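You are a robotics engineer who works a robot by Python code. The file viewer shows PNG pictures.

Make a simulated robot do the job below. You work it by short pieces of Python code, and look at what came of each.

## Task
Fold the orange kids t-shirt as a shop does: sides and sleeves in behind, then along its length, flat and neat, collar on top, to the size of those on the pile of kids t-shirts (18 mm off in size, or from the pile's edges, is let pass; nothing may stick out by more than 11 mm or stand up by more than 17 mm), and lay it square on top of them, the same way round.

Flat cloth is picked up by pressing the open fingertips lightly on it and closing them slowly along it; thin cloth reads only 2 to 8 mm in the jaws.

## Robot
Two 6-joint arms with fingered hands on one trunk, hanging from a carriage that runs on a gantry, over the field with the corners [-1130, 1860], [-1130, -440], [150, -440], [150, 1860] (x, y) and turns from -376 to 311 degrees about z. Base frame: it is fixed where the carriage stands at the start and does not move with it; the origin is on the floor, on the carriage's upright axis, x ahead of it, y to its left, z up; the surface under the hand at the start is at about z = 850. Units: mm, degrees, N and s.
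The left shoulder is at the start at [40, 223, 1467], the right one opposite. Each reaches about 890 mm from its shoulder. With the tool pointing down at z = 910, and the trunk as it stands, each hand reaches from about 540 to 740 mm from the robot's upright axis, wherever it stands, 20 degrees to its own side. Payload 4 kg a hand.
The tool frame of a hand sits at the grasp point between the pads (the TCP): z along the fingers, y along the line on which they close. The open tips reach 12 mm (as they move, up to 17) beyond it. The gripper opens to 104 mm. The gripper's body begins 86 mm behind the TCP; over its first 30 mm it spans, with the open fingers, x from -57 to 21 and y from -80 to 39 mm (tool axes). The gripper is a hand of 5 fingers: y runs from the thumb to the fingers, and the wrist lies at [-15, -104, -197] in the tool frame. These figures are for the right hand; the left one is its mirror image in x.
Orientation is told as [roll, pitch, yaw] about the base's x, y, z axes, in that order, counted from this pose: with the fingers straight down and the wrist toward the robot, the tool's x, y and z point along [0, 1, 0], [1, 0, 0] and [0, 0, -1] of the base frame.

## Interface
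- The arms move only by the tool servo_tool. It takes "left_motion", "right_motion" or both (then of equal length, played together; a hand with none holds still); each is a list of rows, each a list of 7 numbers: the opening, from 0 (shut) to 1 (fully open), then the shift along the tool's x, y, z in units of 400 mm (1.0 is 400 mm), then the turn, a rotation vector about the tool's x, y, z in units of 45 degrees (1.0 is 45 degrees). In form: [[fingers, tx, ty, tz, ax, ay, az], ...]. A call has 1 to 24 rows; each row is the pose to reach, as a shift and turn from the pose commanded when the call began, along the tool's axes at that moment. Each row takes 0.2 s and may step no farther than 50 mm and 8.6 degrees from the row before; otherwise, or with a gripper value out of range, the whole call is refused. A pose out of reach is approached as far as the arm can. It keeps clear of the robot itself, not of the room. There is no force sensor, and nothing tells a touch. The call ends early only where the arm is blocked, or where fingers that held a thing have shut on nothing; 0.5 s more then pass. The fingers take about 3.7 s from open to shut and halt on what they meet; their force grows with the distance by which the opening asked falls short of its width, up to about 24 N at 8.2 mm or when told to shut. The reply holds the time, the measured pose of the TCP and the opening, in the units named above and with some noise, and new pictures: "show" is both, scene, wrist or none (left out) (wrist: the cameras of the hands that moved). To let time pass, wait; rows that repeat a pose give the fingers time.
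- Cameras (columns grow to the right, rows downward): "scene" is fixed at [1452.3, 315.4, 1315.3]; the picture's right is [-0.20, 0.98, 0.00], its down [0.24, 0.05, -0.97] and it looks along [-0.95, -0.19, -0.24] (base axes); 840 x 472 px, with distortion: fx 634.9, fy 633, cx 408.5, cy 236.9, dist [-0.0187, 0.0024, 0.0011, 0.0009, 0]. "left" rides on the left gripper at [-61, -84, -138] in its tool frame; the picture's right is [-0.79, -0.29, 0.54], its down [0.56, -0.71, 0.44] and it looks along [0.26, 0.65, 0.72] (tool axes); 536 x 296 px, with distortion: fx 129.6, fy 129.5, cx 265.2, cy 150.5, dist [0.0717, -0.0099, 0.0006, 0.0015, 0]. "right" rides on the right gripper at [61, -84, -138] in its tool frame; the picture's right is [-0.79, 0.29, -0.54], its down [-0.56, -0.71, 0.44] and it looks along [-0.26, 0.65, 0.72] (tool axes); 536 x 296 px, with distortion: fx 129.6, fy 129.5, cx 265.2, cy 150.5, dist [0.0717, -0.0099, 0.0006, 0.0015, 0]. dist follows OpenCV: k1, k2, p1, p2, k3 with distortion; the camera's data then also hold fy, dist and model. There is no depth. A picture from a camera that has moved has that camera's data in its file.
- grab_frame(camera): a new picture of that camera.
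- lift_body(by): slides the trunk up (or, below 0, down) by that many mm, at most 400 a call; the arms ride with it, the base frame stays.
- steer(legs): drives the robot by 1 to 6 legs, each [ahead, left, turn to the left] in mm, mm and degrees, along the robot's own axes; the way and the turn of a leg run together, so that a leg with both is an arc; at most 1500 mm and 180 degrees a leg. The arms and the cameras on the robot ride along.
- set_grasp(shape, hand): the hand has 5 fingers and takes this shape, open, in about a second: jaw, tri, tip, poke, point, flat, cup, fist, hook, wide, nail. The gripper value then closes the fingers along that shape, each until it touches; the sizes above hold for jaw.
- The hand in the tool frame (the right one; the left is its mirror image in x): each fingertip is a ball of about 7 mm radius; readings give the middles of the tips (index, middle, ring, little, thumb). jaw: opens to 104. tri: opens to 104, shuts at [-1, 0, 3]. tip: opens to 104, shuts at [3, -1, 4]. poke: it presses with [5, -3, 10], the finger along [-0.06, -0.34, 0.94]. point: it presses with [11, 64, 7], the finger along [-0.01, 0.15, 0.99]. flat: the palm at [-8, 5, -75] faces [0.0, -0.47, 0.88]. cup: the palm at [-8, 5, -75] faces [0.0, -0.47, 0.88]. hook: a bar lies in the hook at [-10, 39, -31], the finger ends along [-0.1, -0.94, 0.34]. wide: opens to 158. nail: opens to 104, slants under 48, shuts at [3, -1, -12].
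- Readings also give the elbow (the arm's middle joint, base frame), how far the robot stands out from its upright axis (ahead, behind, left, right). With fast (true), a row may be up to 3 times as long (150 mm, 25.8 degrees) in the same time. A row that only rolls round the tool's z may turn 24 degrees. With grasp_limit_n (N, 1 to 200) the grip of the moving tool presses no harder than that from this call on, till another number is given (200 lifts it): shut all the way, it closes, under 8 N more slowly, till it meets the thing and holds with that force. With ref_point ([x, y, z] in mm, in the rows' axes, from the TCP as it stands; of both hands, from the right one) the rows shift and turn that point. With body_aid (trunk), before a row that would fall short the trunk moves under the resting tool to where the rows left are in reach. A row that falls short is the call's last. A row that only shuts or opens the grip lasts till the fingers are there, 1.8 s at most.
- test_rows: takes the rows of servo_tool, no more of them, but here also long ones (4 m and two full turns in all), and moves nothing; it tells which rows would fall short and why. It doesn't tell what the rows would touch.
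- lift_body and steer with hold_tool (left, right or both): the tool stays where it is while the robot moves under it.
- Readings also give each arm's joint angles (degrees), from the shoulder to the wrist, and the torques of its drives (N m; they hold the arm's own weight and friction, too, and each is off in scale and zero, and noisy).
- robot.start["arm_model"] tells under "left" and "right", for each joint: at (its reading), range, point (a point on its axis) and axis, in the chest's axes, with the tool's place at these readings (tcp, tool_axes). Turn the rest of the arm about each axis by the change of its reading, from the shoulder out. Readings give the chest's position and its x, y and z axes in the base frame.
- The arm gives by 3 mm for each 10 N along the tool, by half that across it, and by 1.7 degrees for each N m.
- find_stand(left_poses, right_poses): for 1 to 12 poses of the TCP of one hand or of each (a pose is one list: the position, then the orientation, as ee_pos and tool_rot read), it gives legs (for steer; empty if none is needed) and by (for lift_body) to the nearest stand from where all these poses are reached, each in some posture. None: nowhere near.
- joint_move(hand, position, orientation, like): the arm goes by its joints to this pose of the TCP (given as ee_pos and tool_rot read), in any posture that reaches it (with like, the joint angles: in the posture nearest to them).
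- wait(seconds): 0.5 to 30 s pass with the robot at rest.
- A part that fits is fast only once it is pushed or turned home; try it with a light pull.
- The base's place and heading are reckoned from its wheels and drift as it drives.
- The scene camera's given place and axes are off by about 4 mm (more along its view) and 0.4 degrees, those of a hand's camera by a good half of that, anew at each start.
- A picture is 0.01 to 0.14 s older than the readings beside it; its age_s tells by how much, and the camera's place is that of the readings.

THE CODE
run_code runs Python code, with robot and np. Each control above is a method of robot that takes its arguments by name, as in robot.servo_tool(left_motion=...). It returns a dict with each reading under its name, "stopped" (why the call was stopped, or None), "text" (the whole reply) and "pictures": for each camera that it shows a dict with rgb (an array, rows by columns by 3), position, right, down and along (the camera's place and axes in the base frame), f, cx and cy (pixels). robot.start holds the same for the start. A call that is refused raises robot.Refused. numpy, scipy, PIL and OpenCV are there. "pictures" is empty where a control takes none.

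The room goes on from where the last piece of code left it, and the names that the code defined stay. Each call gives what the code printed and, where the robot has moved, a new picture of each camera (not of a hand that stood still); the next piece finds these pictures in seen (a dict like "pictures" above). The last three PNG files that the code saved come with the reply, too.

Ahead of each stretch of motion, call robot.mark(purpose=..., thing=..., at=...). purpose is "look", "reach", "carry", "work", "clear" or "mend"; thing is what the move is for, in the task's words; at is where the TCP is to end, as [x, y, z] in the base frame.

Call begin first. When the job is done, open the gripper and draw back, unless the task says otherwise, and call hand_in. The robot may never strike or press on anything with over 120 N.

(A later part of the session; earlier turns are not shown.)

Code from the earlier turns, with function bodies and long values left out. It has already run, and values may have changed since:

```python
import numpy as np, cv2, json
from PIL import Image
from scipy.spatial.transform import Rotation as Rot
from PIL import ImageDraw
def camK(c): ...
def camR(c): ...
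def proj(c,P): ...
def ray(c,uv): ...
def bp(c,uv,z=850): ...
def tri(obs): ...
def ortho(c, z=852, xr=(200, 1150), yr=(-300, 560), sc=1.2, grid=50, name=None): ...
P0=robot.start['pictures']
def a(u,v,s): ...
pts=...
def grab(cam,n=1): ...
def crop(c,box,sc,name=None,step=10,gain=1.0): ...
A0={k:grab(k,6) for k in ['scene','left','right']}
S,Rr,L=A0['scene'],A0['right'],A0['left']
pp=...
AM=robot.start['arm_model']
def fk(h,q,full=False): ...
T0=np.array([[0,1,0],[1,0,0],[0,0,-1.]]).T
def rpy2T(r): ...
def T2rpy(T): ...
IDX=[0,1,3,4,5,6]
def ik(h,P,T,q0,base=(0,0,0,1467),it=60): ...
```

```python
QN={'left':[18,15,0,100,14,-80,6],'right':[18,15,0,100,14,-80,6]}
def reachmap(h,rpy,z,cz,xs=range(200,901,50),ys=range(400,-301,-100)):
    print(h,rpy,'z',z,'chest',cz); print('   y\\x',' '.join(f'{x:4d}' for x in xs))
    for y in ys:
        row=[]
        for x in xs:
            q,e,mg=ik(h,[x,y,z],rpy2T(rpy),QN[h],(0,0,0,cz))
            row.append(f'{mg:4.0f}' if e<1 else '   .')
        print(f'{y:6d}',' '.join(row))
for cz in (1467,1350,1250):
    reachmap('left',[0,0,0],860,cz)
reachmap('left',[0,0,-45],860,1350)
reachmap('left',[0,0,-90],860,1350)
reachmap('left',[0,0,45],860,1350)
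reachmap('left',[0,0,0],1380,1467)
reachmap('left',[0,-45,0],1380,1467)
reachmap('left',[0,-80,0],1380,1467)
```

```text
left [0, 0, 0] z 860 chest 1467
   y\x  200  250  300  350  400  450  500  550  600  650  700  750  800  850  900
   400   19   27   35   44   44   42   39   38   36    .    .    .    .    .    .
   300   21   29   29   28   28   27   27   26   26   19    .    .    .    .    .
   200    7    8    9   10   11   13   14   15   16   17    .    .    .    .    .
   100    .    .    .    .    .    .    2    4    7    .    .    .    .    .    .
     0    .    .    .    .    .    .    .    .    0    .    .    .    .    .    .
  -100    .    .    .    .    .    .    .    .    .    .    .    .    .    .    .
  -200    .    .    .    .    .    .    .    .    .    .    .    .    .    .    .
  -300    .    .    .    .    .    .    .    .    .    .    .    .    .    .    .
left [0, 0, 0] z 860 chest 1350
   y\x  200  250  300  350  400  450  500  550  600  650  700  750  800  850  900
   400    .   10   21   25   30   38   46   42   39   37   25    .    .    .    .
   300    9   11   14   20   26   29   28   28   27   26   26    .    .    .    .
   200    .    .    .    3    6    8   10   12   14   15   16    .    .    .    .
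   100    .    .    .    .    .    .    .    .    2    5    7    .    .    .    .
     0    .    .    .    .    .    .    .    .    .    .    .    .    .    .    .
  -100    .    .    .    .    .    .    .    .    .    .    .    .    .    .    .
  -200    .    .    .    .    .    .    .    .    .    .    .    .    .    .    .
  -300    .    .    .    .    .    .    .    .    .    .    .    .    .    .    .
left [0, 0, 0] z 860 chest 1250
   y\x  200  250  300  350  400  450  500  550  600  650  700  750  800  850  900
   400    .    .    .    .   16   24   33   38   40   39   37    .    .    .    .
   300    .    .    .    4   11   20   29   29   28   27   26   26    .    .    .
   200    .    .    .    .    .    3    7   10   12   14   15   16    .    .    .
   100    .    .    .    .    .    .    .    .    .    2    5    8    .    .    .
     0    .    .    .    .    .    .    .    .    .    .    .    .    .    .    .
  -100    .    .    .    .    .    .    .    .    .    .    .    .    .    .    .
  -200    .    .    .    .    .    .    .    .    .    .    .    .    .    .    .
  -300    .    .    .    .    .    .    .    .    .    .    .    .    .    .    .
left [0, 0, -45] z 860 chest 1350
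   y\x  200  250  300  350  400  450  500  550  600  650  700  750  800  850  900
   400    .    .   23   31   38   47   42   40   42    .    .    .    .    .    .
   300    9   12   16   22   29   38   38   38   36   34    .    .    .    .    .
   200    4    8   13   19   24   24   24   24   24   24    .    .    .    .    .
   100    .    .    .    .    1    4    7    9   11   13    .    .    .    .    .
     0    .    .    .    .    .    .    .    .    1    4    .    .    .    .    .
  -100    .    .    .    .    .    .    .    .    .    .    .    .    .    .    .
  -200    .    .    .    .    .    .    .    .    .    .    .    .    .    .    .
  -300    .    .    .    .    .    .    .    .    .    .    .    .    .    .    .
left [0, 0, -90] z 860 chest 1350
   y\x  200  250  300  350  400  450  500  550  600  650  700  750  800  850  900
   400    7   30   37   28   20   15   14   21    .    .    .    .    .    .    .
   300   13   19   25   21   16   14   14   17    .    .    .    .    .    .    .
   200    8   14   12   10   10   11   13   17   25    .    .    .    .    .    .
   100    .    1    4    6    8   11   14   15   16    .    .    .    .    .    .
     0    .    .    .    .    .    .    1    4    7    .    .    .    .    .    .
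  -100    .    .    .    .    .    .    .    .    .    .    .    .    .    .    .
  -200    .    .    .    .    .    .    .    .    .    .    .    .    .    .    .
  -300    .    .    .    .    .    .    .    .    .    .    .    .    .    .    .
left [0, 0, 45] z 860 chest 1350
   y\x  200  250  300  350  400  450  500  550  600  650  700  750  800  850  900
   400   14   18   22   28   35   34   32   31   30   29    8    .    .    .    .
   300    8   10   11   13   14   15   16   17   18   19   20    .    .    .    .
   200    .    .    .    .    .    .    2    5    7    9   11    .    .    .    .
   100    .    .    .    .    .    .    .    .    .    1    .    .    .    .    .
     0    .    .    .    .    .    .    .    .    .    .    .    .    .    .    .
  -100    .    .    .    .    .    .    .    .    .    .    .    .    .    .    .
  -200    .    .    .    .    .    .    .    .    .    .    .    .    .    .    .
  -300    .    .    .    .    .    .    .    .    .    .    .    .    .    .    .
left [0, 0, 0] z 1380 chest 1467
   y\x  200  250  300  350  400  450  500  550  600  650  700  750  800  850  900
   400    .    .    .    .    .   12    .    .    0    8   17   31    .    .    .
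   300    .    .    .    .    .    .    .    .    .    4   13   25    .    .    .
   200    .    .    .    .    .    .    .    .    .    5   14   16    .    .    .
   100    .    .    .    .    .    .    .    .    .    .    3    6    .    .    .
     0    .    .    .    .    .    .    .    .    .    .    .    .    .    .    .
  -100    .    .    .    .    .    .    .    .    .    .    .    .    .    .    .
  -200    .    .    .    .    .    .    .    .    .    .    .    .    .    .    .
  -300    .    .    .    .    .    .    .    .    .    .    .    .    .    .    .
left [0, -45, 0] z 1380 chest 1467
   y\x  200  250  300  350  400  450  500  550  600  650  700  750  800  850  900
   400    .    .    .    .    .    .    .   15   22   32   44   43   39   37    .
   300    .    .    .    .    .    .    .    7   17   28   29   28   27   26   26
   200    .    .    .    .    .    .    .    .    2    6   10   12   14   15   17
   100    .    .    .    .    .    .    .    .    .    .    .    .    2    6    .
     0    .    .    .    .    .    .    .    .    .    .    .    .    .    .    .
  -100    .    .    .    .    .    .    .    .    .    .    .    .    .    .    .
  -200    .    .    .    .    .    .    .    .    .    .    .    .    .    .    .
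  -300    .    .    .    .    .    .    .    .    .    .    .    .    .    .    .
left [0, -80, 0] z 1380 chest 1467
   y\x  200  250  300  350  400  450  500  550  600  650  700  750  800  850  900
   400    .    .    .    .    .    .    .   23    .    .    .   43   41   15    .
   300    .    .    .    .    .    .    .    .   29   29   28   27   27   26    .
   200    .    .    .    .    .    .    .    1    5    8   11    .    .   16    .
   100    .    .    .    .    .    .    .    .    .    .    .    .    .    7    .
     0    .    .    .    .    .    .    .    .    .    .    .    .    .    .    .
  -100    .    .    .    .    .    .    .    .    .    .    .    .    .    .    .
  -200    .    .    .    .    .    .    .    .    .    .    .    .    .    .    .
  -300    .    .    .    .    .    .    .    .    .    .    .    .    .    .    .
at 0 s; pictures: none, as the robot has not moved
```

```python
from scipy.spatial.transform import Slerp
from scipy.interpolate import PchipInterpolator
for uv in [(294.5,289.5),(598,310),(100,460),(636,460)]: print(bp(S,uv,850).round(1))
ST=robot.start
CMD={}
def sync(r=None,hands=('left','right')):
    global ST
    if r is not None: ST=r
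    for h in hands:
        g=CMD[h][2] if h in CMD else 1.0
        CMD[h]=[np.array(ST[h+'_ee_pos'],float),rpy2T(ST[h+'_tool_rot']),g]
sync()
def base_now():
    b=ST['robot x, y, heading']; return (b[0],b[1],b[2],ST['chest position'][2])
def ori(yaw,pitch=0,roll=0): return rpy2T([roll,pitch,yaw])
def build(start,wps):
    # wps: list of (rows, pos, T, grip); smooth curve through them
    ts=np.r_[0,np.cumsum([w[0] for w in wps])]
    Ps=np.array([start[0]]+[w[1] for w in wps],float); G=np.array([start[2]]+[w[3] for w in wps],float)
    Rs=Rot.from_matrix(np.array([start[1]]+[w[2] for w in wps]))
    t=np.arange(1,ts[-1]+1)
    P=PchipInterpolator(ts,Ps)(t) if len(ts)>2 else np.array([np.interp(t,ts,Ps[:,i]) for i in range(3)]).T
    return [(P[i],Slerp(ts,Rs)(t[i]).as_matrix(),float(np.interp(t[i],ts,G))) for i in range(len(t))]
def check(h,path,base=None,q0=None,start=None,verbose=True):
    base=base or base_now(); q=np.array(q0 if q0 is not None else ST[h+'_joint angles'],float)
    worst=999;we=0;ms=0;ma=0;prev=start; ez=1e9; dq=0
    for k,(P,T,g) in enumerate(path):
        qn,e,mg=ik(h,P,T,q,base)
        if k: dq=max(dq,abs(qn-q).max())
        q=qn
        if mg<worst: worst=mg;wk=k;wq=q.copy()
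        we=max(we,e); ez=min(ez,fk(h,q,True)[2][3][2]+base[3])
        if prev is not None:
            ms=max(ms,np.linalg.norm(P-prev[0])); ma=max(ma,np.degrees(Rot.from_matrix(prev[1].T@T).magnitude()))
        prev=(P,T)
    if verbose: print(f'{h}: rows {len(path)} margin {worst:.1f} at {wk} q={wq.round(0)} err {we:.1f} step {ms:.1f}mm {ma:.1f}deg dq {dq:.1f} elbow z {ez:.0f}')
    return worst,we,q
def rows_of(c,path):
    return [[float(np.clip(g,0,1))]+list(map(float,c[1].T@(P-c[0])/400))+list(map(float,np.degrees(Rot.from_matrix(c[1].T@T).as_rotvec())/45)) for P,T,g in path]
def report(r,hands=('left','right')):
    print('t',r['time'],'stopped',r['stopped'],'base',r['robot x, y, heading'],'chest',r['chest position'][2])
    for h in hands:
        print(' ',h,r[h+'_ee_pos'],r[h+'_tool_rot'],'w',r[h+'_gripper_width'],'dev',(np.array(r[h+'_ee_pos'])-CMD[h][0]).round(1),'q',r[h+'_joint angles'])
def play(left=None,right=None,show=None,quiet=False,**kw):
    global ST
    paths={h:p for h,p in (('left',left),('right',right)) if p is not None}
    n=len(next(iter(paths.values()))); nch=int(np.ceil(n/24)); sz=int(np.ceil(n/nch))
    for i in range(0,n,sz):
        args={h+'_motion':rows_of(CMD[h],p[i:i+sz]) for h,p in paths.items()}
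        if show and i+sz>=n: args['show']=show
        r=robot.servo_tool(**args,**kw); ST=r
        for h,p in paths.items(): CMD[h]=list(p[i:i+sz][-1])
        if r['stopped']:
            print('STOPPED',r['text']); sync(r,tuple(paths)); break
    if not quiet: report(r,tuple(paths))
    return r
def uvec(a): return np.array([np.cos(np.radians(a)),np.sin(np.radians(a)),0.])
Z=np.array([0,0,1.])
def leg_to(x,y,hd,base=None):
    b=base or base_now(); d=np.array([x-b[0],y-b[1]]); th=np.radians(hd-b[2])
    c,s_=np.cos(np.radians(b[2])),np.sin(np.radians(b[2])); dl=np.array([c*d[0]+s_*d[1],-s_*d[0]+c*d[1]])
    if abs(th)>1e-6:
        V=np.array([[np.sin(th),-(1-np.cos(th))],[1-np.cos(th),np.sin(th)]])/th; dl=np.linalg.solve(V,dl)
    return [float(dl[0]),float(dl[1]),float(hd-b[2])]
# model check of the turn-over
b1=(125,153,-2,1467); b2=(38,547,-45,1467)
for h,sg in (('left',1),('right',-1)):
    c=np.array([738,131,862.]); p0=c+sg*166*uvec(88)
    st=(p0,ori(-2),0)
    path=build(st,[(4,p0+[-15,0,100],ori(-2,-10),0),(14,p0+[0,0,535],ori(-2,-45),0)])
    check(h,path,b1,QN[h],st)
    o=np.array([b2[0],b2[1],0])+sg*166*uvec(45); e=uvec(-45)
    st=(o+e*620+Z*1397,ori(-45,-45),0)
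    path=build(st,[(6,o+e*860+Z*1360,ori(-45,-45),0),(10,o+e*620+Z*1120,ori(-45,-35),0),(12,o+e*365+Z*870,ori(-45,-20),0)])
    check(h,path,b2,QN[h],st)
```

```text
[ 165.9 -206.5  850. ]
[166.2 455.8 850. ]
[ 842.1 -202.9  850. ]
[708.  456.7 850. ]
left: rows 18 margin 0.0 at 11 q=[ 15. -23.   0. 112. -17. -59. -10.] err 50.6 step 35.5mm 2.5deg dq 9.0 elbow z 1149
left: rows 28 margin 1.8 at 0 q=[ 39. -21.   0. 106. -17. -62.  -6.] err 0.0 step 62.2mm 1.3deg dq 13.8 elbow z 1144
right: rows 18 margin 0.0 at 11 q=[ 15. -23.   0. 112. -17. -59. -10.] err 48.3 step 35.5mm 2.5deg dq 9.0 elbow z 1149
right: rows 28 margin 1.8 at 0 q=[ 39. -21.   0. 106. -17. -62.  -6.] err 0.0 step 62.2mm 1.3deg dq 13.8 elbow z 1144
at 0 s; pictures: none, as the robot has not moved
```

```python
import itertools,time
def margins(h,poses,base):
    q=np.array(QN[h],float); w=999
    for P,T in poses:
        q,e,mg=ik(h,P,T,q,base,it=30)
        if e>1: return -e/10
        w=min(w,mg,(q[3]-15)/2)
    return w
def search(posesL,posesR,xs,ys,hds,czs,top=4):
    out=[]
    for b in itertools.product(xs,ys,hds,czs):
        m=999
        if posesL: m=margins('left',posesL,b)
        if m>0 and posesR: m=min(m,margins('right',posesR,b))
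        out.append((round(m,1),b))
    out.sort(reverse=True); return out[:top]
al=-30; H=np.array([267,278,0.]); eu=uvec(al); ev=uvec(al+90)
def uvw(u,v,z): return H+u*eu+v*ev+Z*z
t0=time.time()
for name,sg in (('near',-1),('far',1)):
    y=al+90
    pl=[(uvw(15,sg*168,862),ori(y)),(uvw(15,sg*95,935),ori(y)),(uvw(15,sg*22,872),ori(y))]
    pr=[(uvw(365,sg*262,862),ori(y)),(uvw(365,sg*95,1020),ori(y)),(uvw(365,-sg*72,875),ori(y))]
    print(name,search(pl,pr,[60,100,140],range(-420,-100,60),[40,48,56,64],[1300,1400]),time.time()-t0)
```

```text
near [(0.6, (100, -360, 64, 1400)), (-0.2, (140, -360, 64, 1400)), (-0.4, (60, -420, 56, 1300)), (-0.5, (140, -360, 64, 1300))] 1.5583076477050781
far [(-0.2, (140, -360, 40, 1400)), (-0.2, (100, -360, 48, 1300)), (-0.4, (100, -300, 48, 1400)), (-0.6, (140, -180, 56, 1400))] 3.1320674419403076
at 0 s; pictures: none, as the robot has not moved
```

```python
def hori(h,yaw,pitch=0,lean=0,toe=0):
    # lean>0: wrist outboard; toe>0: fingers turned inward; pitch>0: fingers tipped forward
    sg=1 if h=='left' else -1
    return Rot.from_euler('z',yaw-sg*toe,degrees=True).as_matrix()@Rot.from_euler('y',-pitch,degrees=True).as_matrix()@Rot.from_euler('x',-sg*lean,degrees=True).as_matrix()@T0
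print((hori('left',0,0,10)@np.array([15,-104,-197])).round(),(hori('left',0,20,0)@np.array([15,-104,-197])).round())
for al,H in ((-30,np.array([267,278,0.])),(-38,np.array([282,300,0.]))):
  eu=uvec(al); ev=uvec(al+90)
  for name,sg in (('near',-1),('far',1)):
    y=al+90; Tl=hori('left',y,0,8,8); Tr=hori('right',y,0,8,8)
    pl=[(uvw(15,sg*168,862),Tl),(uvw(15,sg*95,935),Tl),(uvw(15,sg*22,872),Tl)]
    pr=[(uvw(365,sg*262,862),Tr),(uvw(365,sg*95,1020),Tr),(uvw(365,-sg*72,875),Tr)]
    print(al,name,search(pl,pr,[30,60,90,120,148],range(-430,-100,30),[44,48,52,56,60,64],[1380,1467],3))
```

```text
[-104.   49.  191.] [-165.   15.  150.]
-30 near [(10.9, (148, -310, 60, 1467)), (10.6, (120, -340, 60, 1380)), (10.4, (148, -280, 60, 1467))]
-30 far [(0.0, (60, -130, 52, 1467)), (np.float64(-0.1), (30, -190, 44, 1467)), (-0.2, (90, -250, 44, 1467))]
-38 near [(11.9, (90, -280, 56, 1467)), (11.7, (90, -310, 60, 1467)), (11.0, (90, -250, 52, 1467))]
-38 far [(np.float64(9.2), (148, -130, 48, 1380)), (6.4, (148, -160, 56, 1380)), (6.3, (148, -190, 60, 1380))]
at 0 s; pictures: none, as the robot has not moved
```

```python
for al,H in ((-30,np.array([267,278,0.])),(-34,np.array([272,292,0.]))):
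    eu=uvec(al); ev=uvec(al+90); sg=1
    y=al+90; Tl=hori('left',y,0,8,8); Tr=hori('right',y,0,8,8)
    pl=[(uvw(15,sg*168,862),Tl),(uvw(15,sg*95,935),Tl),(uvw(15,sg*22,872),Tl)]
    pr=[(uvw(365,sg*262,862),Tr),(uvw(365,sg*95,1020),Tr),(uvw(365,-sg*72,875),Tr)]
    print(al,'far',search(pl,pr,[120,148],range(-200,40,20),[40,44,48,52,56],[1300,1340,1380,1420],3))
    for lean,toe in ((10,10),(10,25),(20,20)):
        Tl=hori('left',al,0,lean,toe); Tr=hori('right',al,0,lean,toe)
        pl=[(uvw(455,78,866),Tl),(uvw(240,78,1080),Tl),(uvw(15,78,885),hori('left',al,20,lean,toe))]
        pr=[(uvw(455,-78,866),Tr),(uvw(240,-78,1080),Tr),(uvw(15,-78,885),hori('right',al,20,lean,toe))]
        best=[]
        for d in (150,180,210,240,270):
            for cz in (1300,1380,1467):
                b=tuple((H-d*eu)[:2])+(al,cz); best.append((round(margins('left',pl,b),1),d,cz))
        print(al,'half',lean,toe,sorted(best)[::-1][:3])
# on the pile, two hands at the near long edge
for lean,toe in ((10,10),(10,25)):
    pl=[(np.array([945,240,1090]),hori('left',0,25,lean,toe)),(np.array([792,240,912]),hori('left',0,25,lean,toe))]
    pr=[(np.array([945,70,1090]),hori('right',0,25,lean,toe)),(np.array([792,70,912]),hori('right',0,25,lean,toe))]
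    print('a',search(pl,pr,[148],[155],[0],[1250,1300,1380,1467],3))
for lean in (0,15,30):
  for pit in (0,25):
    pr=[(np.array([871,250,1150]),hori('right',90,pit,-lean)),(np.array([871,55,915]),hori('right',90,pit,-lean))]
    print('e right',lean,pit,search(None,pr,[148],range(-200,500,50),[-15,0,15,30,45,60],[1200,1300],2))
    pl=[(np.array([871,250,1150]),hori('left',-90,-pit,-lean)),(np.array([871,55,915]),hori('left',-90,-pit,-lean))]
    print('e left',lean,pit,search(pl,None,[148],range(-200,700,50),[15,0,-15,-30,-45,-60],[1200,1300],2))
```

```text
-30 far [(2.8, (148, -140, 48, 1300)), (2.7, (148, -120, 44, 1300)), (2.4, (148, -160, 52, 1300))]
-30 half 10 10 [(-1.8, 210, 1467), (-2.1, 270, 1380), (-4.3, 240, 1467)]
-30 half 10 25 [(-0.3, 180, 1467), (-0.7, 240, 1380), (-3.5, 210, 1467)]
-30 half 20 20 [(-0.3, 270, 1300), (-1.7, 240, 1380), (-1.7, 180, 1467)]
-34 far [(np.float64(9.0), (148, -180, 52, 1300)), (np.float64(8.2), (148, -140, 48, 1340)), (8.0, (148, -200, 56, 1300))]
-34 half 10 10 [(-1.8, 210, 1467), (-2.1, 270, 1380), (-4.3, 240, 1467)]
-34 half 10 25 [(-0.3, 180, 1467), (-0.7, 240, 1380), (-3.5, 210, 1467)]
-34 half 20 20 [(-0.3, 270, 1300), (-1.7, 240, 1380), (-1.7, 180, 1467)]
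a [(10.8, (148, 155, 0, 1467)), (7.7, (148, 155, 0, 1380)), (4.8, (148, 155, 0, 1300))]
a [(14.4, (148, 155, 0, 1380)), (12.4, (148, 155, 0, 1300)), (11.2, (148, 155, 0, 1250))]
e right 0 0 [(20.6, (148, 300, 45, 1300)), (np.float64(18.0), (148, 350, 45, 1300))]
e left 0 0 [(np.float64(29.3), (148, 150, -45, 1300)), (23.1, (148, 50, -45, 1200))]
e right 0 25 [(np.float64(31.5), (148, -100, 60, 1300)), (np.float64(28.1), (148, 0, 45, 1300))]
e left 0 25 [(9.6, (148, -50, -45, 1200)), (9.6, (148, -150, -45, 1200))]
e right 15 0 [(23.8, (148, -150, 60, 1300)), (20.2, (148, -50, 45, 1300))]
e left 15 0 [(np.float64(30.4), (148, 250, -45, 1300)), (21.6, (148, 200, -45, 1200))]
e right 15 25 [(np.float64(38.9), (148, -100, 60, 1300)), (np.float64(36.3), (148, 0, 45, 1300))]
e left 15 25 [(7.6, (148, 150, -45, 1300)), (5.9, (148, -200, -15, 1300))]
e right 30 0 [(np.float64(28.9), (148, 400, 30, 1300)), (28.6, (148, -150, 60, 1300))]
e left 30 0 [(np.float64(37.7), (148, 50, -30, 1300)), (np.float64(35.8), (148, 100, -30, 1300))]
e right 30 25 [(np.float64(41.5), (148, 0, 45, 1300)), (np.float64(41.3), (148, -100, 60, 1300))]
e left 30 25 [(np.float64(30.3), (148, -200, -30, 1200)), (29.0, (148, -50, -30, 1300))]
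at 0 s; pictures: none, as the robot has not moved
```

```python
hemc=np.array([752.7,130.6,0]); e0=uvec(-2.1); v0=uvec(87.9)
gL=hemc-35*e0+165*v0; gR=hemc-35*e0-165*v0
TL=hori('left',-2.1,0,5); TR=hori('right',-2.1,0,5)
robot.mark(purpose='reach',thing='orange kids t-shirt, hem corners',at=list(map(float,gR+Z*1000)))
r=robot.steer(legs=[leg_to(90,155,-2.1)]); sync(r); report(r)
qR,e,mg=ik('right',gR+Z*1000,TR,QN['right'],base_now()); print(qR.round(1),e,mg)
r=robot.joint_move(hand='right',position=list(map(float,gR+Z*1000)),orientation=list(map(float,T2rpy(TR))),like=list(map(float,qR))); sync(r); report(r)
robot.mark(purpose='reach',thing='orange kids t-shirt, hem corners',at=list(map(float,gL+Z*1000)))
pl=build(CMD['left'],[(7,gL+Z*1000,TL,0.75)])
check('left',pl,start=CMD['left'])
r=play(left=pl)
print(r['left_fingertips'],r['right_fingertips'])
```

```text
t 1.7 stopped None base [90.1, 157.8, -2.2] chest 1467.0
  left [628.9, 469.3, 1159.4] [0.0, 0.0, -2.1] w 103.6 dev [0. 0. 0.] q [18.4, 15.3, 0.0, 116.1, 14.6, -96.6, 6.6]
  right [599.9, 45.8, 1253.7] [0.0, -0.1, -1.9] w 103.6 dev [0. 0. 0.] q [28.6, -15.7, 0.0, 123.5, 163.1, 113.6, 170.6]
[ 25.3 -10.9   0.   74.3  -7.5 -62.7   4.1] 0.0015361033992728687 12.093848130547116
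t 7.2 stopped None base [95.1, 156.2, -2.0] chest 1467.0
  left [629.1, 469.9, 1159.4] [0.0, 0.0, -2.1] w 103.6 dev [0. 0. 0.] q [18.3, 15.2, 0.0, 116.1, 14.6, -96.6, 6.6]
  right [712.2, -32.1, 1000.3] [5.1, 0.0, -2.2] w 104.0 dev [0. 0. 0.] q [25.0, -11.0, 0.0, 74.9, -7.6, -62.8, 4.4]
left: rows 7 margin 11.4 at 6 q=[ 24. -12.   0.  76.  -8. -63.   4.] err 0.0 step 36.2mm 0.7deg dq 7.9 elbow z 1152
t 9.1 stopped None base [95.1, 156.2, -2.0] chest 1467.0
  left [723.3, 296.3, 1000.1] [-4.9, 0.1, -2.2] w 76.6 dev [-0.5 -0.5  0.1] q [25.1, -11.6, 0.0, 74.5, -8.3, -62.8, 4.2]
[[-9.6, 44.2, 5.7], [10.0, 45.8, 3.4], [30.6, 47.0, -0.1], [51.9, 42.1, -12.5], [-0.1, -43.4, 2.8]] [[11.0, 57.5, 3.0], [-10.5, 59.0, 4.0], [-31.4, 58.5, 0.7], [-55.4, 55.6, -18.3], [0.0, -59.3, 1.9]]
at 9 s; pictures: scene, right, left
```

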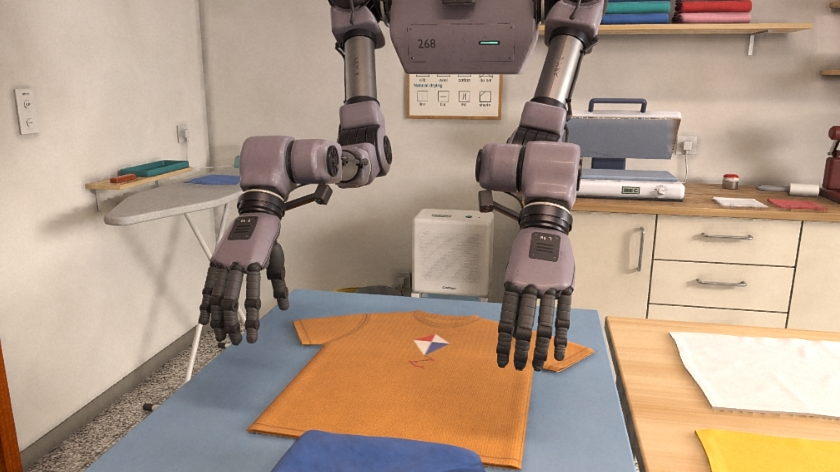

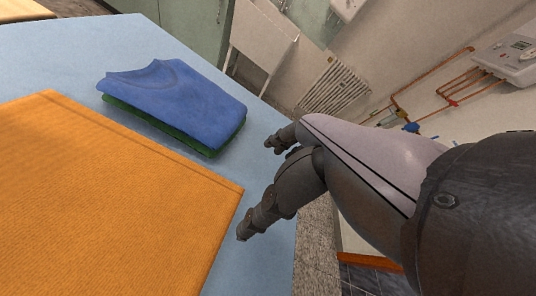

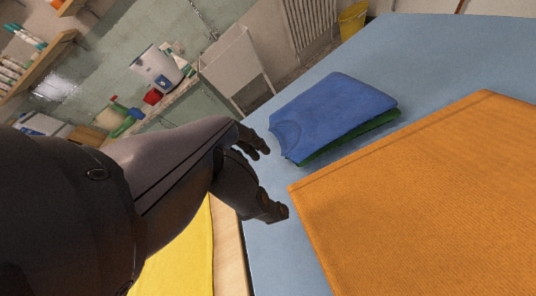

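```python
A1={k:grab(k,5) for k in ['scene','left','right']}
crop(A1['right'],(30,45,270,205),6,'pr.png',gain=1.2)
crop(A1['left'],(255,55,505,205),6,'pl.png',gain=1.2)
I=[ortho(A1[k],z=z,xr=(680,1030),yr=(-90,350),sc=1.7) for z in (856,895) for k in ('left','right')]
W,Hh=I[0].size; o=Image.new('RGB',(2*W,2*Hh))
for i,im in enumerate(I): o.paste(im,((i%2)*W,(i//2)*Hh))
o.save('o.png')
```

```text
at 9 s; pictures: pr.png, pl.png, o.png
```

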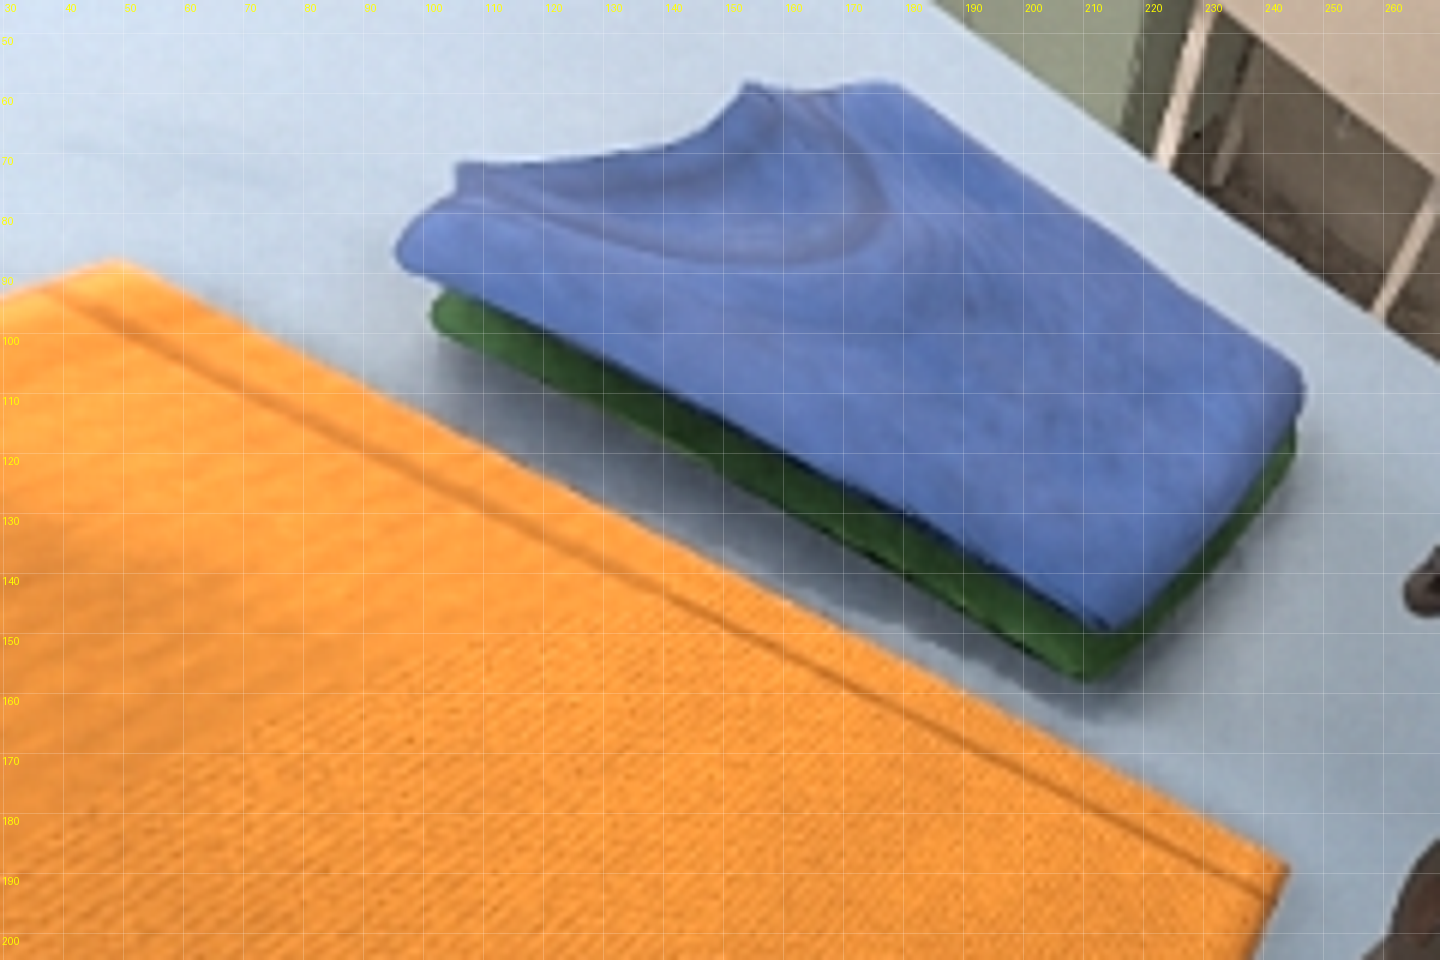

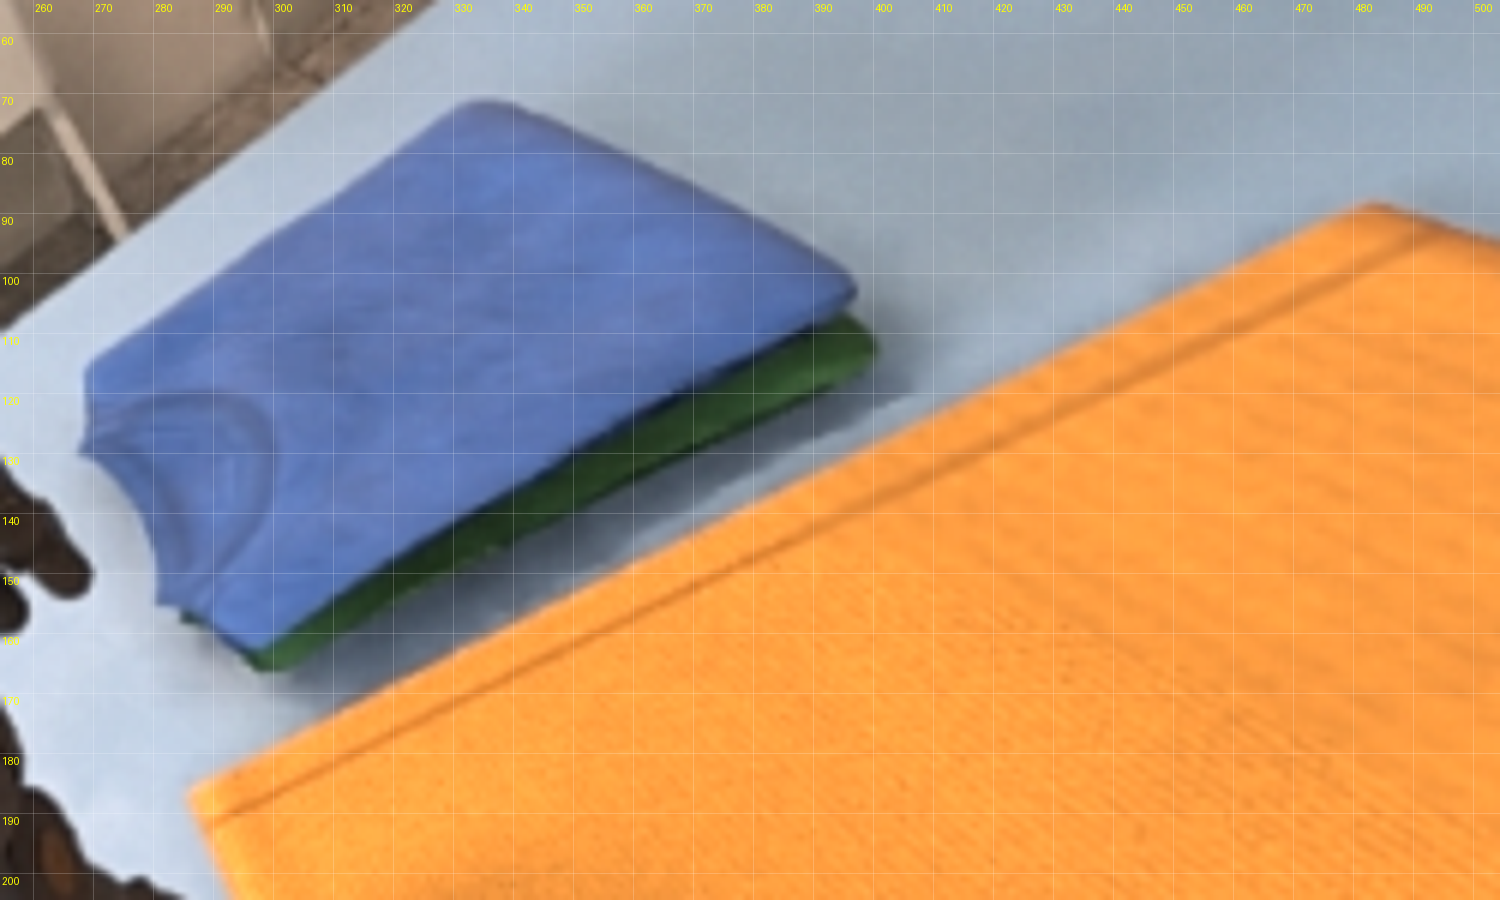

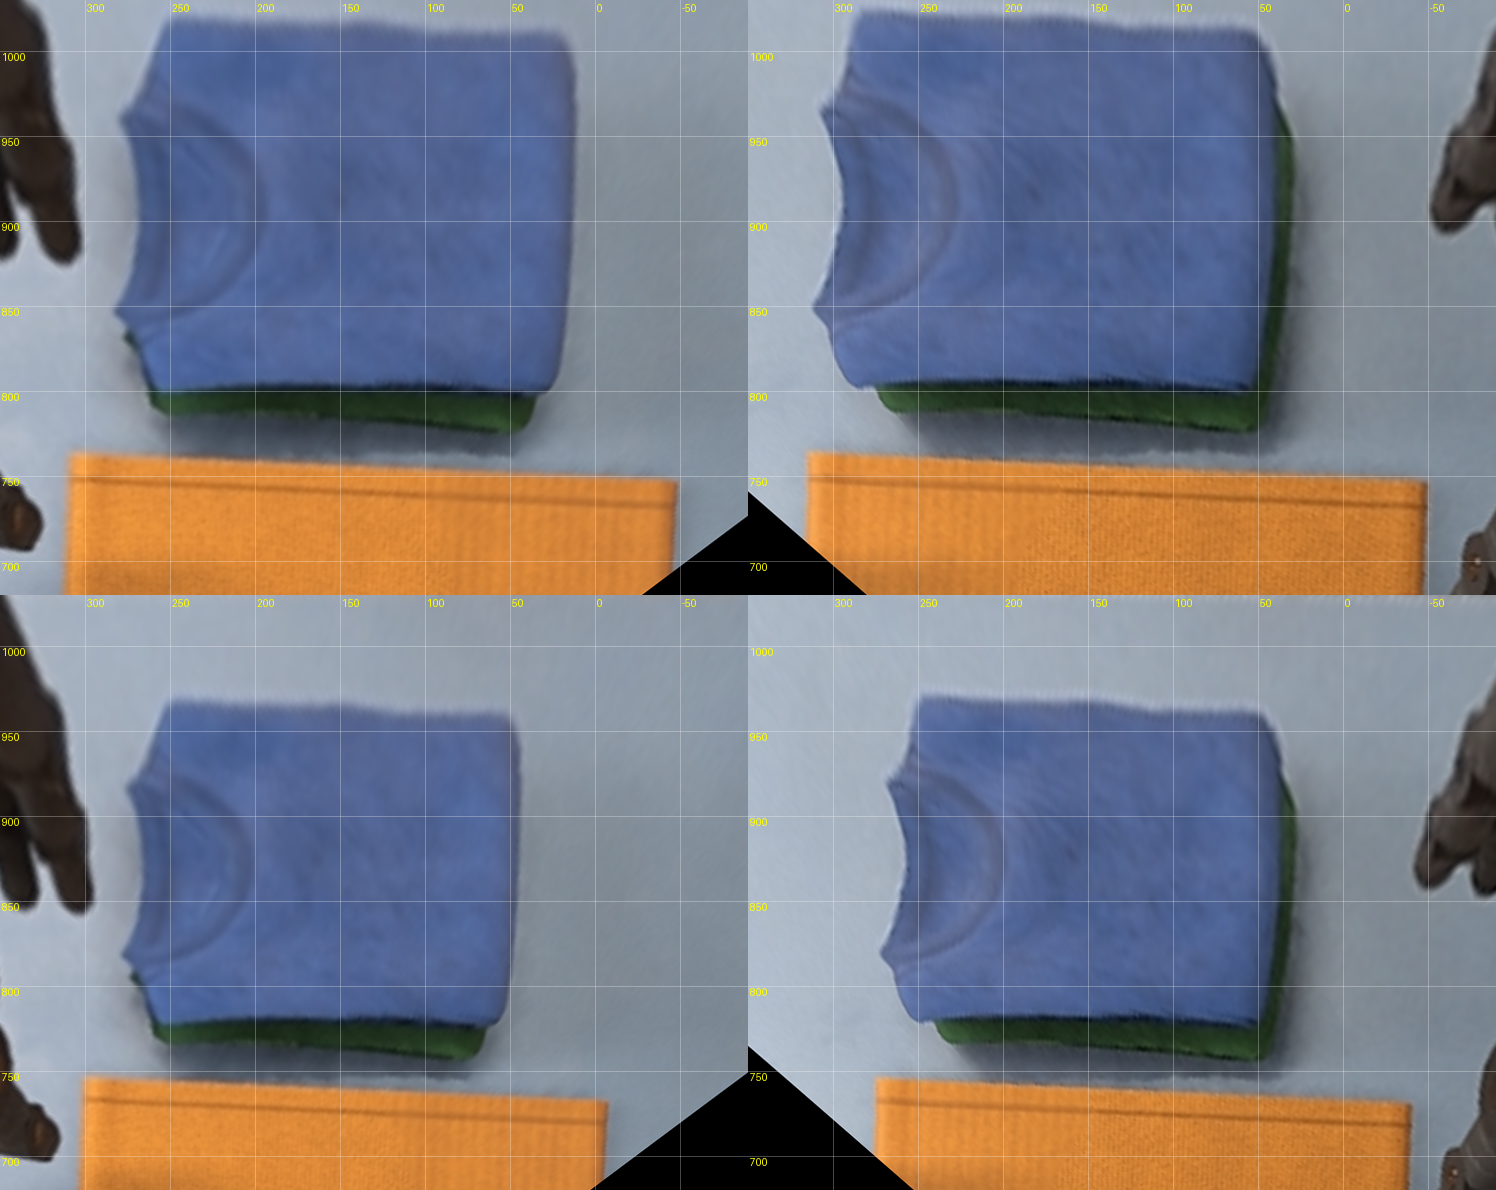

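```python
cL=np.array([762.5,312,0]); cR=np.array([746.5,-48,0])
v0=(cL-cR)/np.linalg.norm(cL-cR); e0=np.array([v0[1],-v0[0],0]); yaw0=np.degrees(np.arctan2(e0[1],e0[0])); print(yaw0)
gL=cL-36*e0-16*v0; gR=cR-36*e0+16*v0
TL=hori('left',yaw0,0,4); TR=hori('right',yaw0,0,4)
robot.mark(purpose='reach',thing='orange kids t-shirt, hem corners',at=list(map(float,gL+Z*864)))
pl=build(CMD['left'],[(7,gL+Z*895,TL,0.44),(4,gL+Z*871,TL,0.44)])
pr=build(CMD['right'],[(7,gR+Z*895,TR,0.44),(4,gR+Z*871,TR,0.44)])
check('left',pl,start=CMD['left']);check('right',pr,start=CMD['right'])
r=play(left=pl,right=pr)
def tips(h,r=None):
    r=r or ST; return np.array(r[h+'_ee_pos'])+np.array(r[h+'_fingertips'])@rpy2T(r[h+'_tool_rot']).T
for h in ('left','right'): print(r[h+'_fingertips'],'\n',tips(h).round(1),r[h+'_joint torques'])
```

```text
-2.5448043798130953
left: rows 11 margin 11.8 at 0 q=[ 24. -11.   0.  72.  -8. -59.   4.] err 0.0 step 20.0mm 0.2deg dq 3.5 elbow z 1171
right: rows 11 margin 12.1 at 0 q=[ 24. -11.   0.  73.  -8. -60.   5.] err 0.0 step 20.1mm 0.2deg dq 3.4 elbow z 1170
t 11.6 stopped None base [95.2, 156.2, -2.0] chest 1467.0
  left [726.4, 297.8, 871.1] [-4.3, -0.2, -2.7] w 45.5 dev [0.6 0.2 0.1] q [29.5, -8.8, 0.0, 42.9, -8.5, -35.4, 7.8]
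  right [711.6, -31.1, 871.0] [3.7, -0.2, -2.3] w 45.5 dev [ 0.4 -0.7  0. ] q [28.5, -9.0, 0.0, 44.2, -10.5, -35.8, 9.6]
[[-7.5, 29.4, 3.7], [10.2, 30.0, 3.9], [29.5, 30.5, 0.7], [49.8, 31.4, -12.3], [-0.1, -31.4, 3.0]] 
 [[755.4 288.7 868.1]
 [756.8 306.3 866.6]
 [758.3 325.7 868.3]
 [760.1 346.8 879.7]
 [695.  299.  868. ]] [16.17, -1.92, -0.24, 7.53, -0.86, 0.69, -0.01]
[[8.0, 29.5, 4.1], [-10.7, 29.5, 3.0], [-28.8, 31.5, 0.3], [-50.5, 30.8, -12.4], [0.1, -29.8, 2.6]] 
 [[741.4 -24.  867.5]
 [740.7 -42.8 867.4]
 [741.9 -61.1 869. ]
 [740.3 -83.5 880.2]
 [681.8 -29.6 868.3]] [18.13, -1.09, -0.51, 6.14, -0.78, 1.02, 0.08]
at 12 s; pictures: scene, right, left
```

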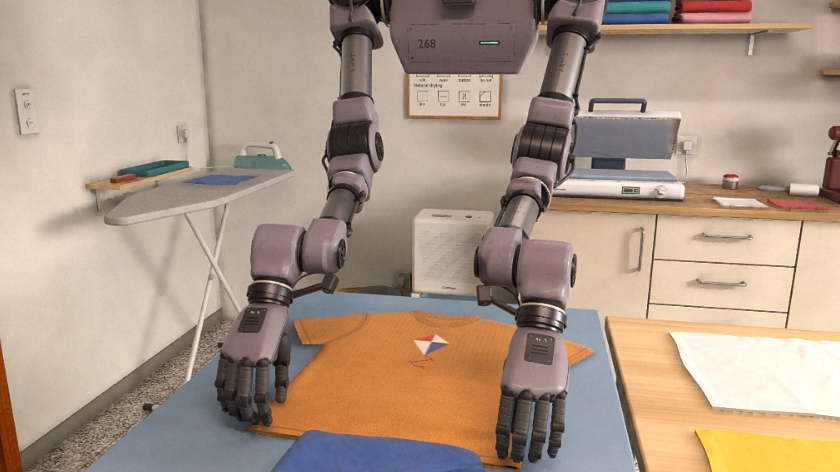

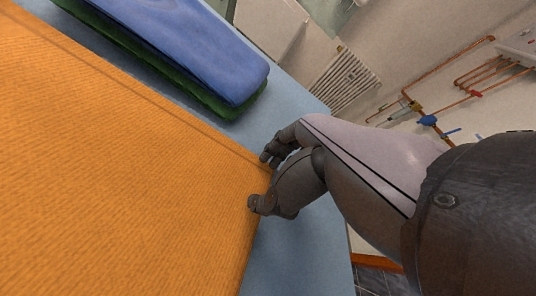

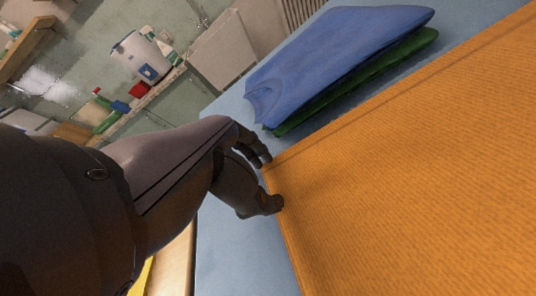

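```python
pl=build(CMD['left'],[(3,gL+Z*861.5,TL,0.44)])
pr=build(CMD['right'],[(3,gR+Z*861.5,TR,0.44)])
r=play(left=pl,right=pr)
for h in ('left','right'): print(r[h+'_fingertips'],'\n',tips(h).round(1),r[h+'_joint torques'])
def look(n=3,cams=('scene','left','right')):
    return {k:grab(k,n) for k in cams}
def handviews(A,name='hv.png',sc=5,gain=1.15):
    a_=crop(A['left'],(200,110,360,260),sc,step=0,gain=gain); b_=crop(A['right'],(170,110,330,260),sc,step=0,gain=gain)
    o=Image.new('RGB',(a_.width*2,a_.height)); o.paste(a_,(0,0)); o.paste(b_,(a_.width,0)); o.save(name)
A=look(); handviews(A); crop(A['scene'],(200,340,600,472),4,'ps.png',step=0)
```

```text
t 12.7 stopped None base [95.1, 156.2, -2.0] chest 1467.1
  left [726.7, 297.8, 863.0] [-4.3, -0.3, -2.7] w 45.9 dev [0.9 0.2 1.5] q [30.5, -8.7, 0.0, 39.4, -8.8, -32.9, 8.4]
  right [712.6, -31.0, 863.4] [3.7, -0.3, -2.3] w 45.5 dev [ 1.4 -0.6  1.9] q [29.5, -8.8, 0.0, 40.8, -10.9, -33.3, 10.3]
[[-7.5, 29.4, 3.7], [10.2, 29.1, 2.6], [29.5, 30.5, 0.7], [49.8, 31.4, -12.3], [-0.1, -31.4, 3.0]] 
 [[755.7 288.7 860. ]
 [756.3 306.4 859.8]
 [758.6 325.7 860.2]
 [760.4 346.8 871.7]
 [695.3 299.  859.9]] [15.09, -1.78, -0.2, 6.76, -0.82, 0.63, -0.05]
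[[8.0, 29.5, 4.1], [-9.7, 29.9, 3.2], [-28.8, 31.5, 0.3], [-50.5, 30.8, -12.4], [0.4, -31.2, 3.2]] 
 [[742.4 -23.9 860. ]
 [742.1 -41.7 859.7]
 [742.9 -61.  861.4]
 [741.3 -83.4 872.7]
 [681.5 -29.1 860.1]] [16.87, -0.43, -0.5, 4.58, -0.76, 0.7, 0.09]
at 13 s; pictures: scene, right, left, hv.png, ps.png
```

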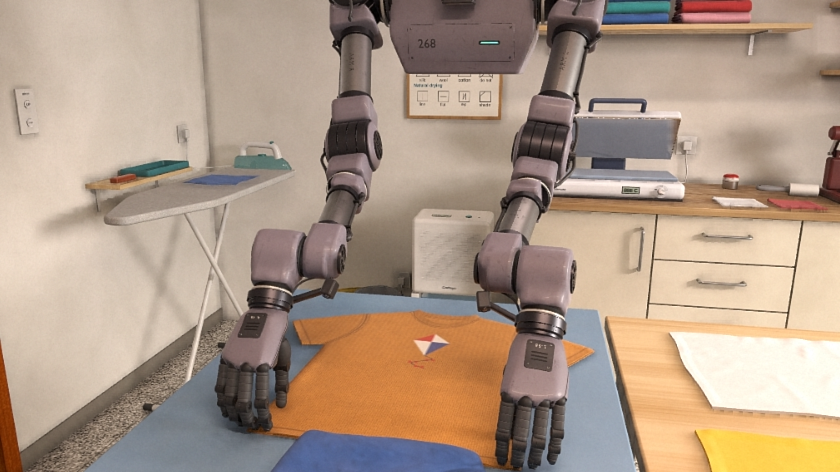

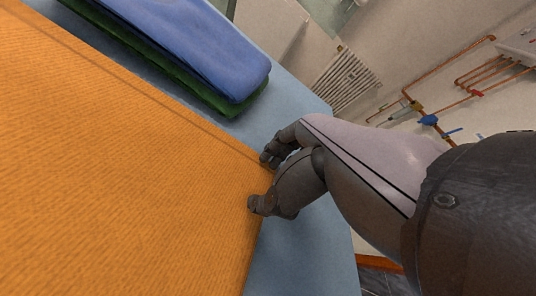

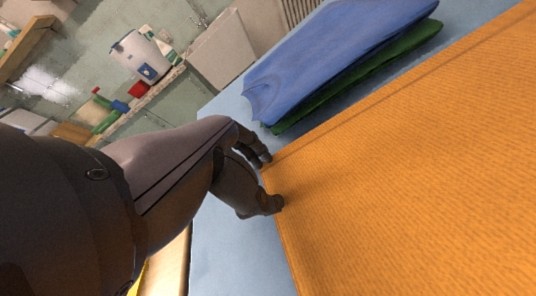

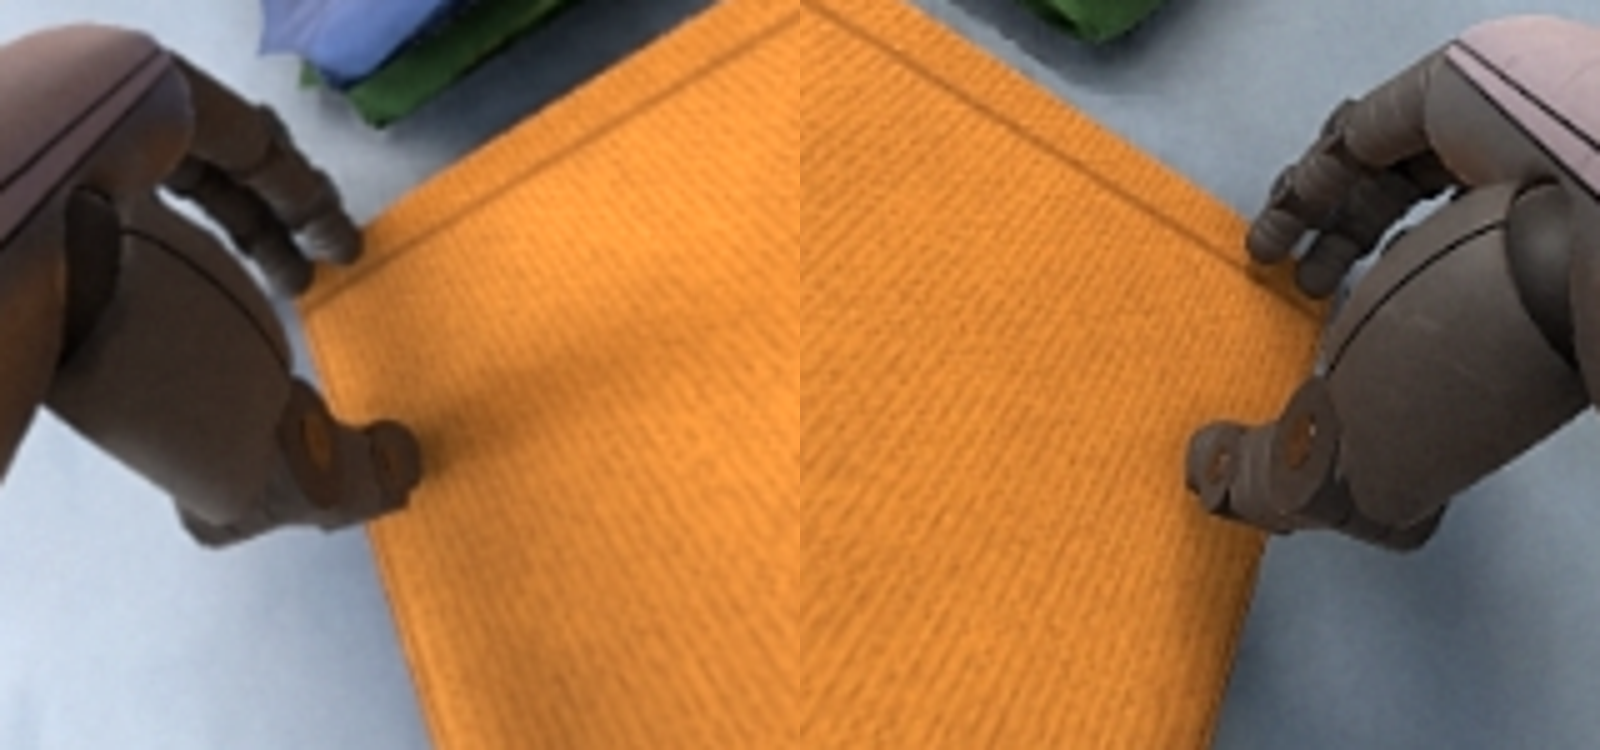

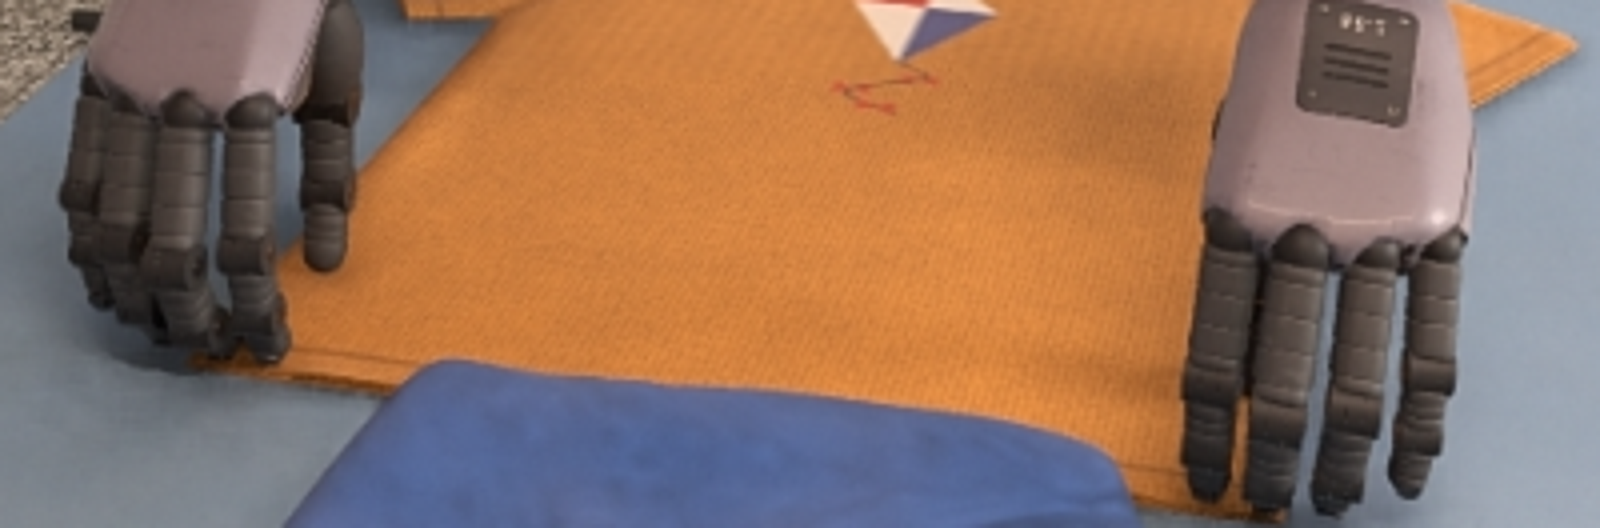

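```python
pl=build(CMD['left'],[(11,gL+Z*861.5,TL,0.0),(2,gL+Z*861.5,TL,0.0)])
pr=build(CMD['right'],[(11,gR+Z*861.5,TR,0.0),(2,gR+Z*861.5,TR,0.0)])
r=play(left=pl,right=pr)
for h in ('left','right'): print(r[h+'_fingertips'],'\n',tips(h).round(1),r[h+'_joint torques'])
A=look(); handviews(A); crop(A['scene'],(200,340,600,472),4,'ps.png',step=0)
```

```text
t 16.8 stopped None base [95.2, 156.2, -2.0] chest 1467.0
  left [725.9, 297.5, 861.8] [-4.3, -0.2, -2.7] w 6.3 dev [ 0.1 -0.1  0.3] q [30.4, -8.7, 0.0, 39.3, -8.9, -32.8, 8.5]
  right [712.5, -31.2, 863.2] [3.7, -0.3, -2.3] w 6.7 dev [ 1.3 -0.8  1.7] q [29.4, -8.8, 0.0, 40.8, -10.9, -33.3, 10.3]
[[-6.2, 8.8, 2.9], [10.7, 8.5, 2.1], [26.0, 5.5, -0.4], [45.0, 8.3, -11.9], [-0.7, 6.1, -2.7]] 
 [[734.4 290.7 859.4]
 [734.9 307.6 858.9]
 [732.6 323.2 860.3]
 [736.3 342.8 870.3]
 [732.  296.7 864.6]] [15.09, -2.45, -0.37, 7.17, -0.86, 0.49, -0.05]
[[5.9, 10.4, 2.9], [-9.8, 9.5, 3.8], [-26.1, 5.5, 0.4], [-43.2, 6.7, -12.1], [0.6, -3.0, 0.8]] 
 [[723.1 -25.5 860.7]
 [721.6 -41.1 858.8]
 [717.  -57.4 861.1]
 [717.4 -75.3 872.5]
 [709.5 -30.4 862.4]] [16.12, -0.92, -0.46, 4.58, -0.62, 0.5, 0.04]
at 17 s; pictures: scene, right, left, hv.png, ps.png
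```

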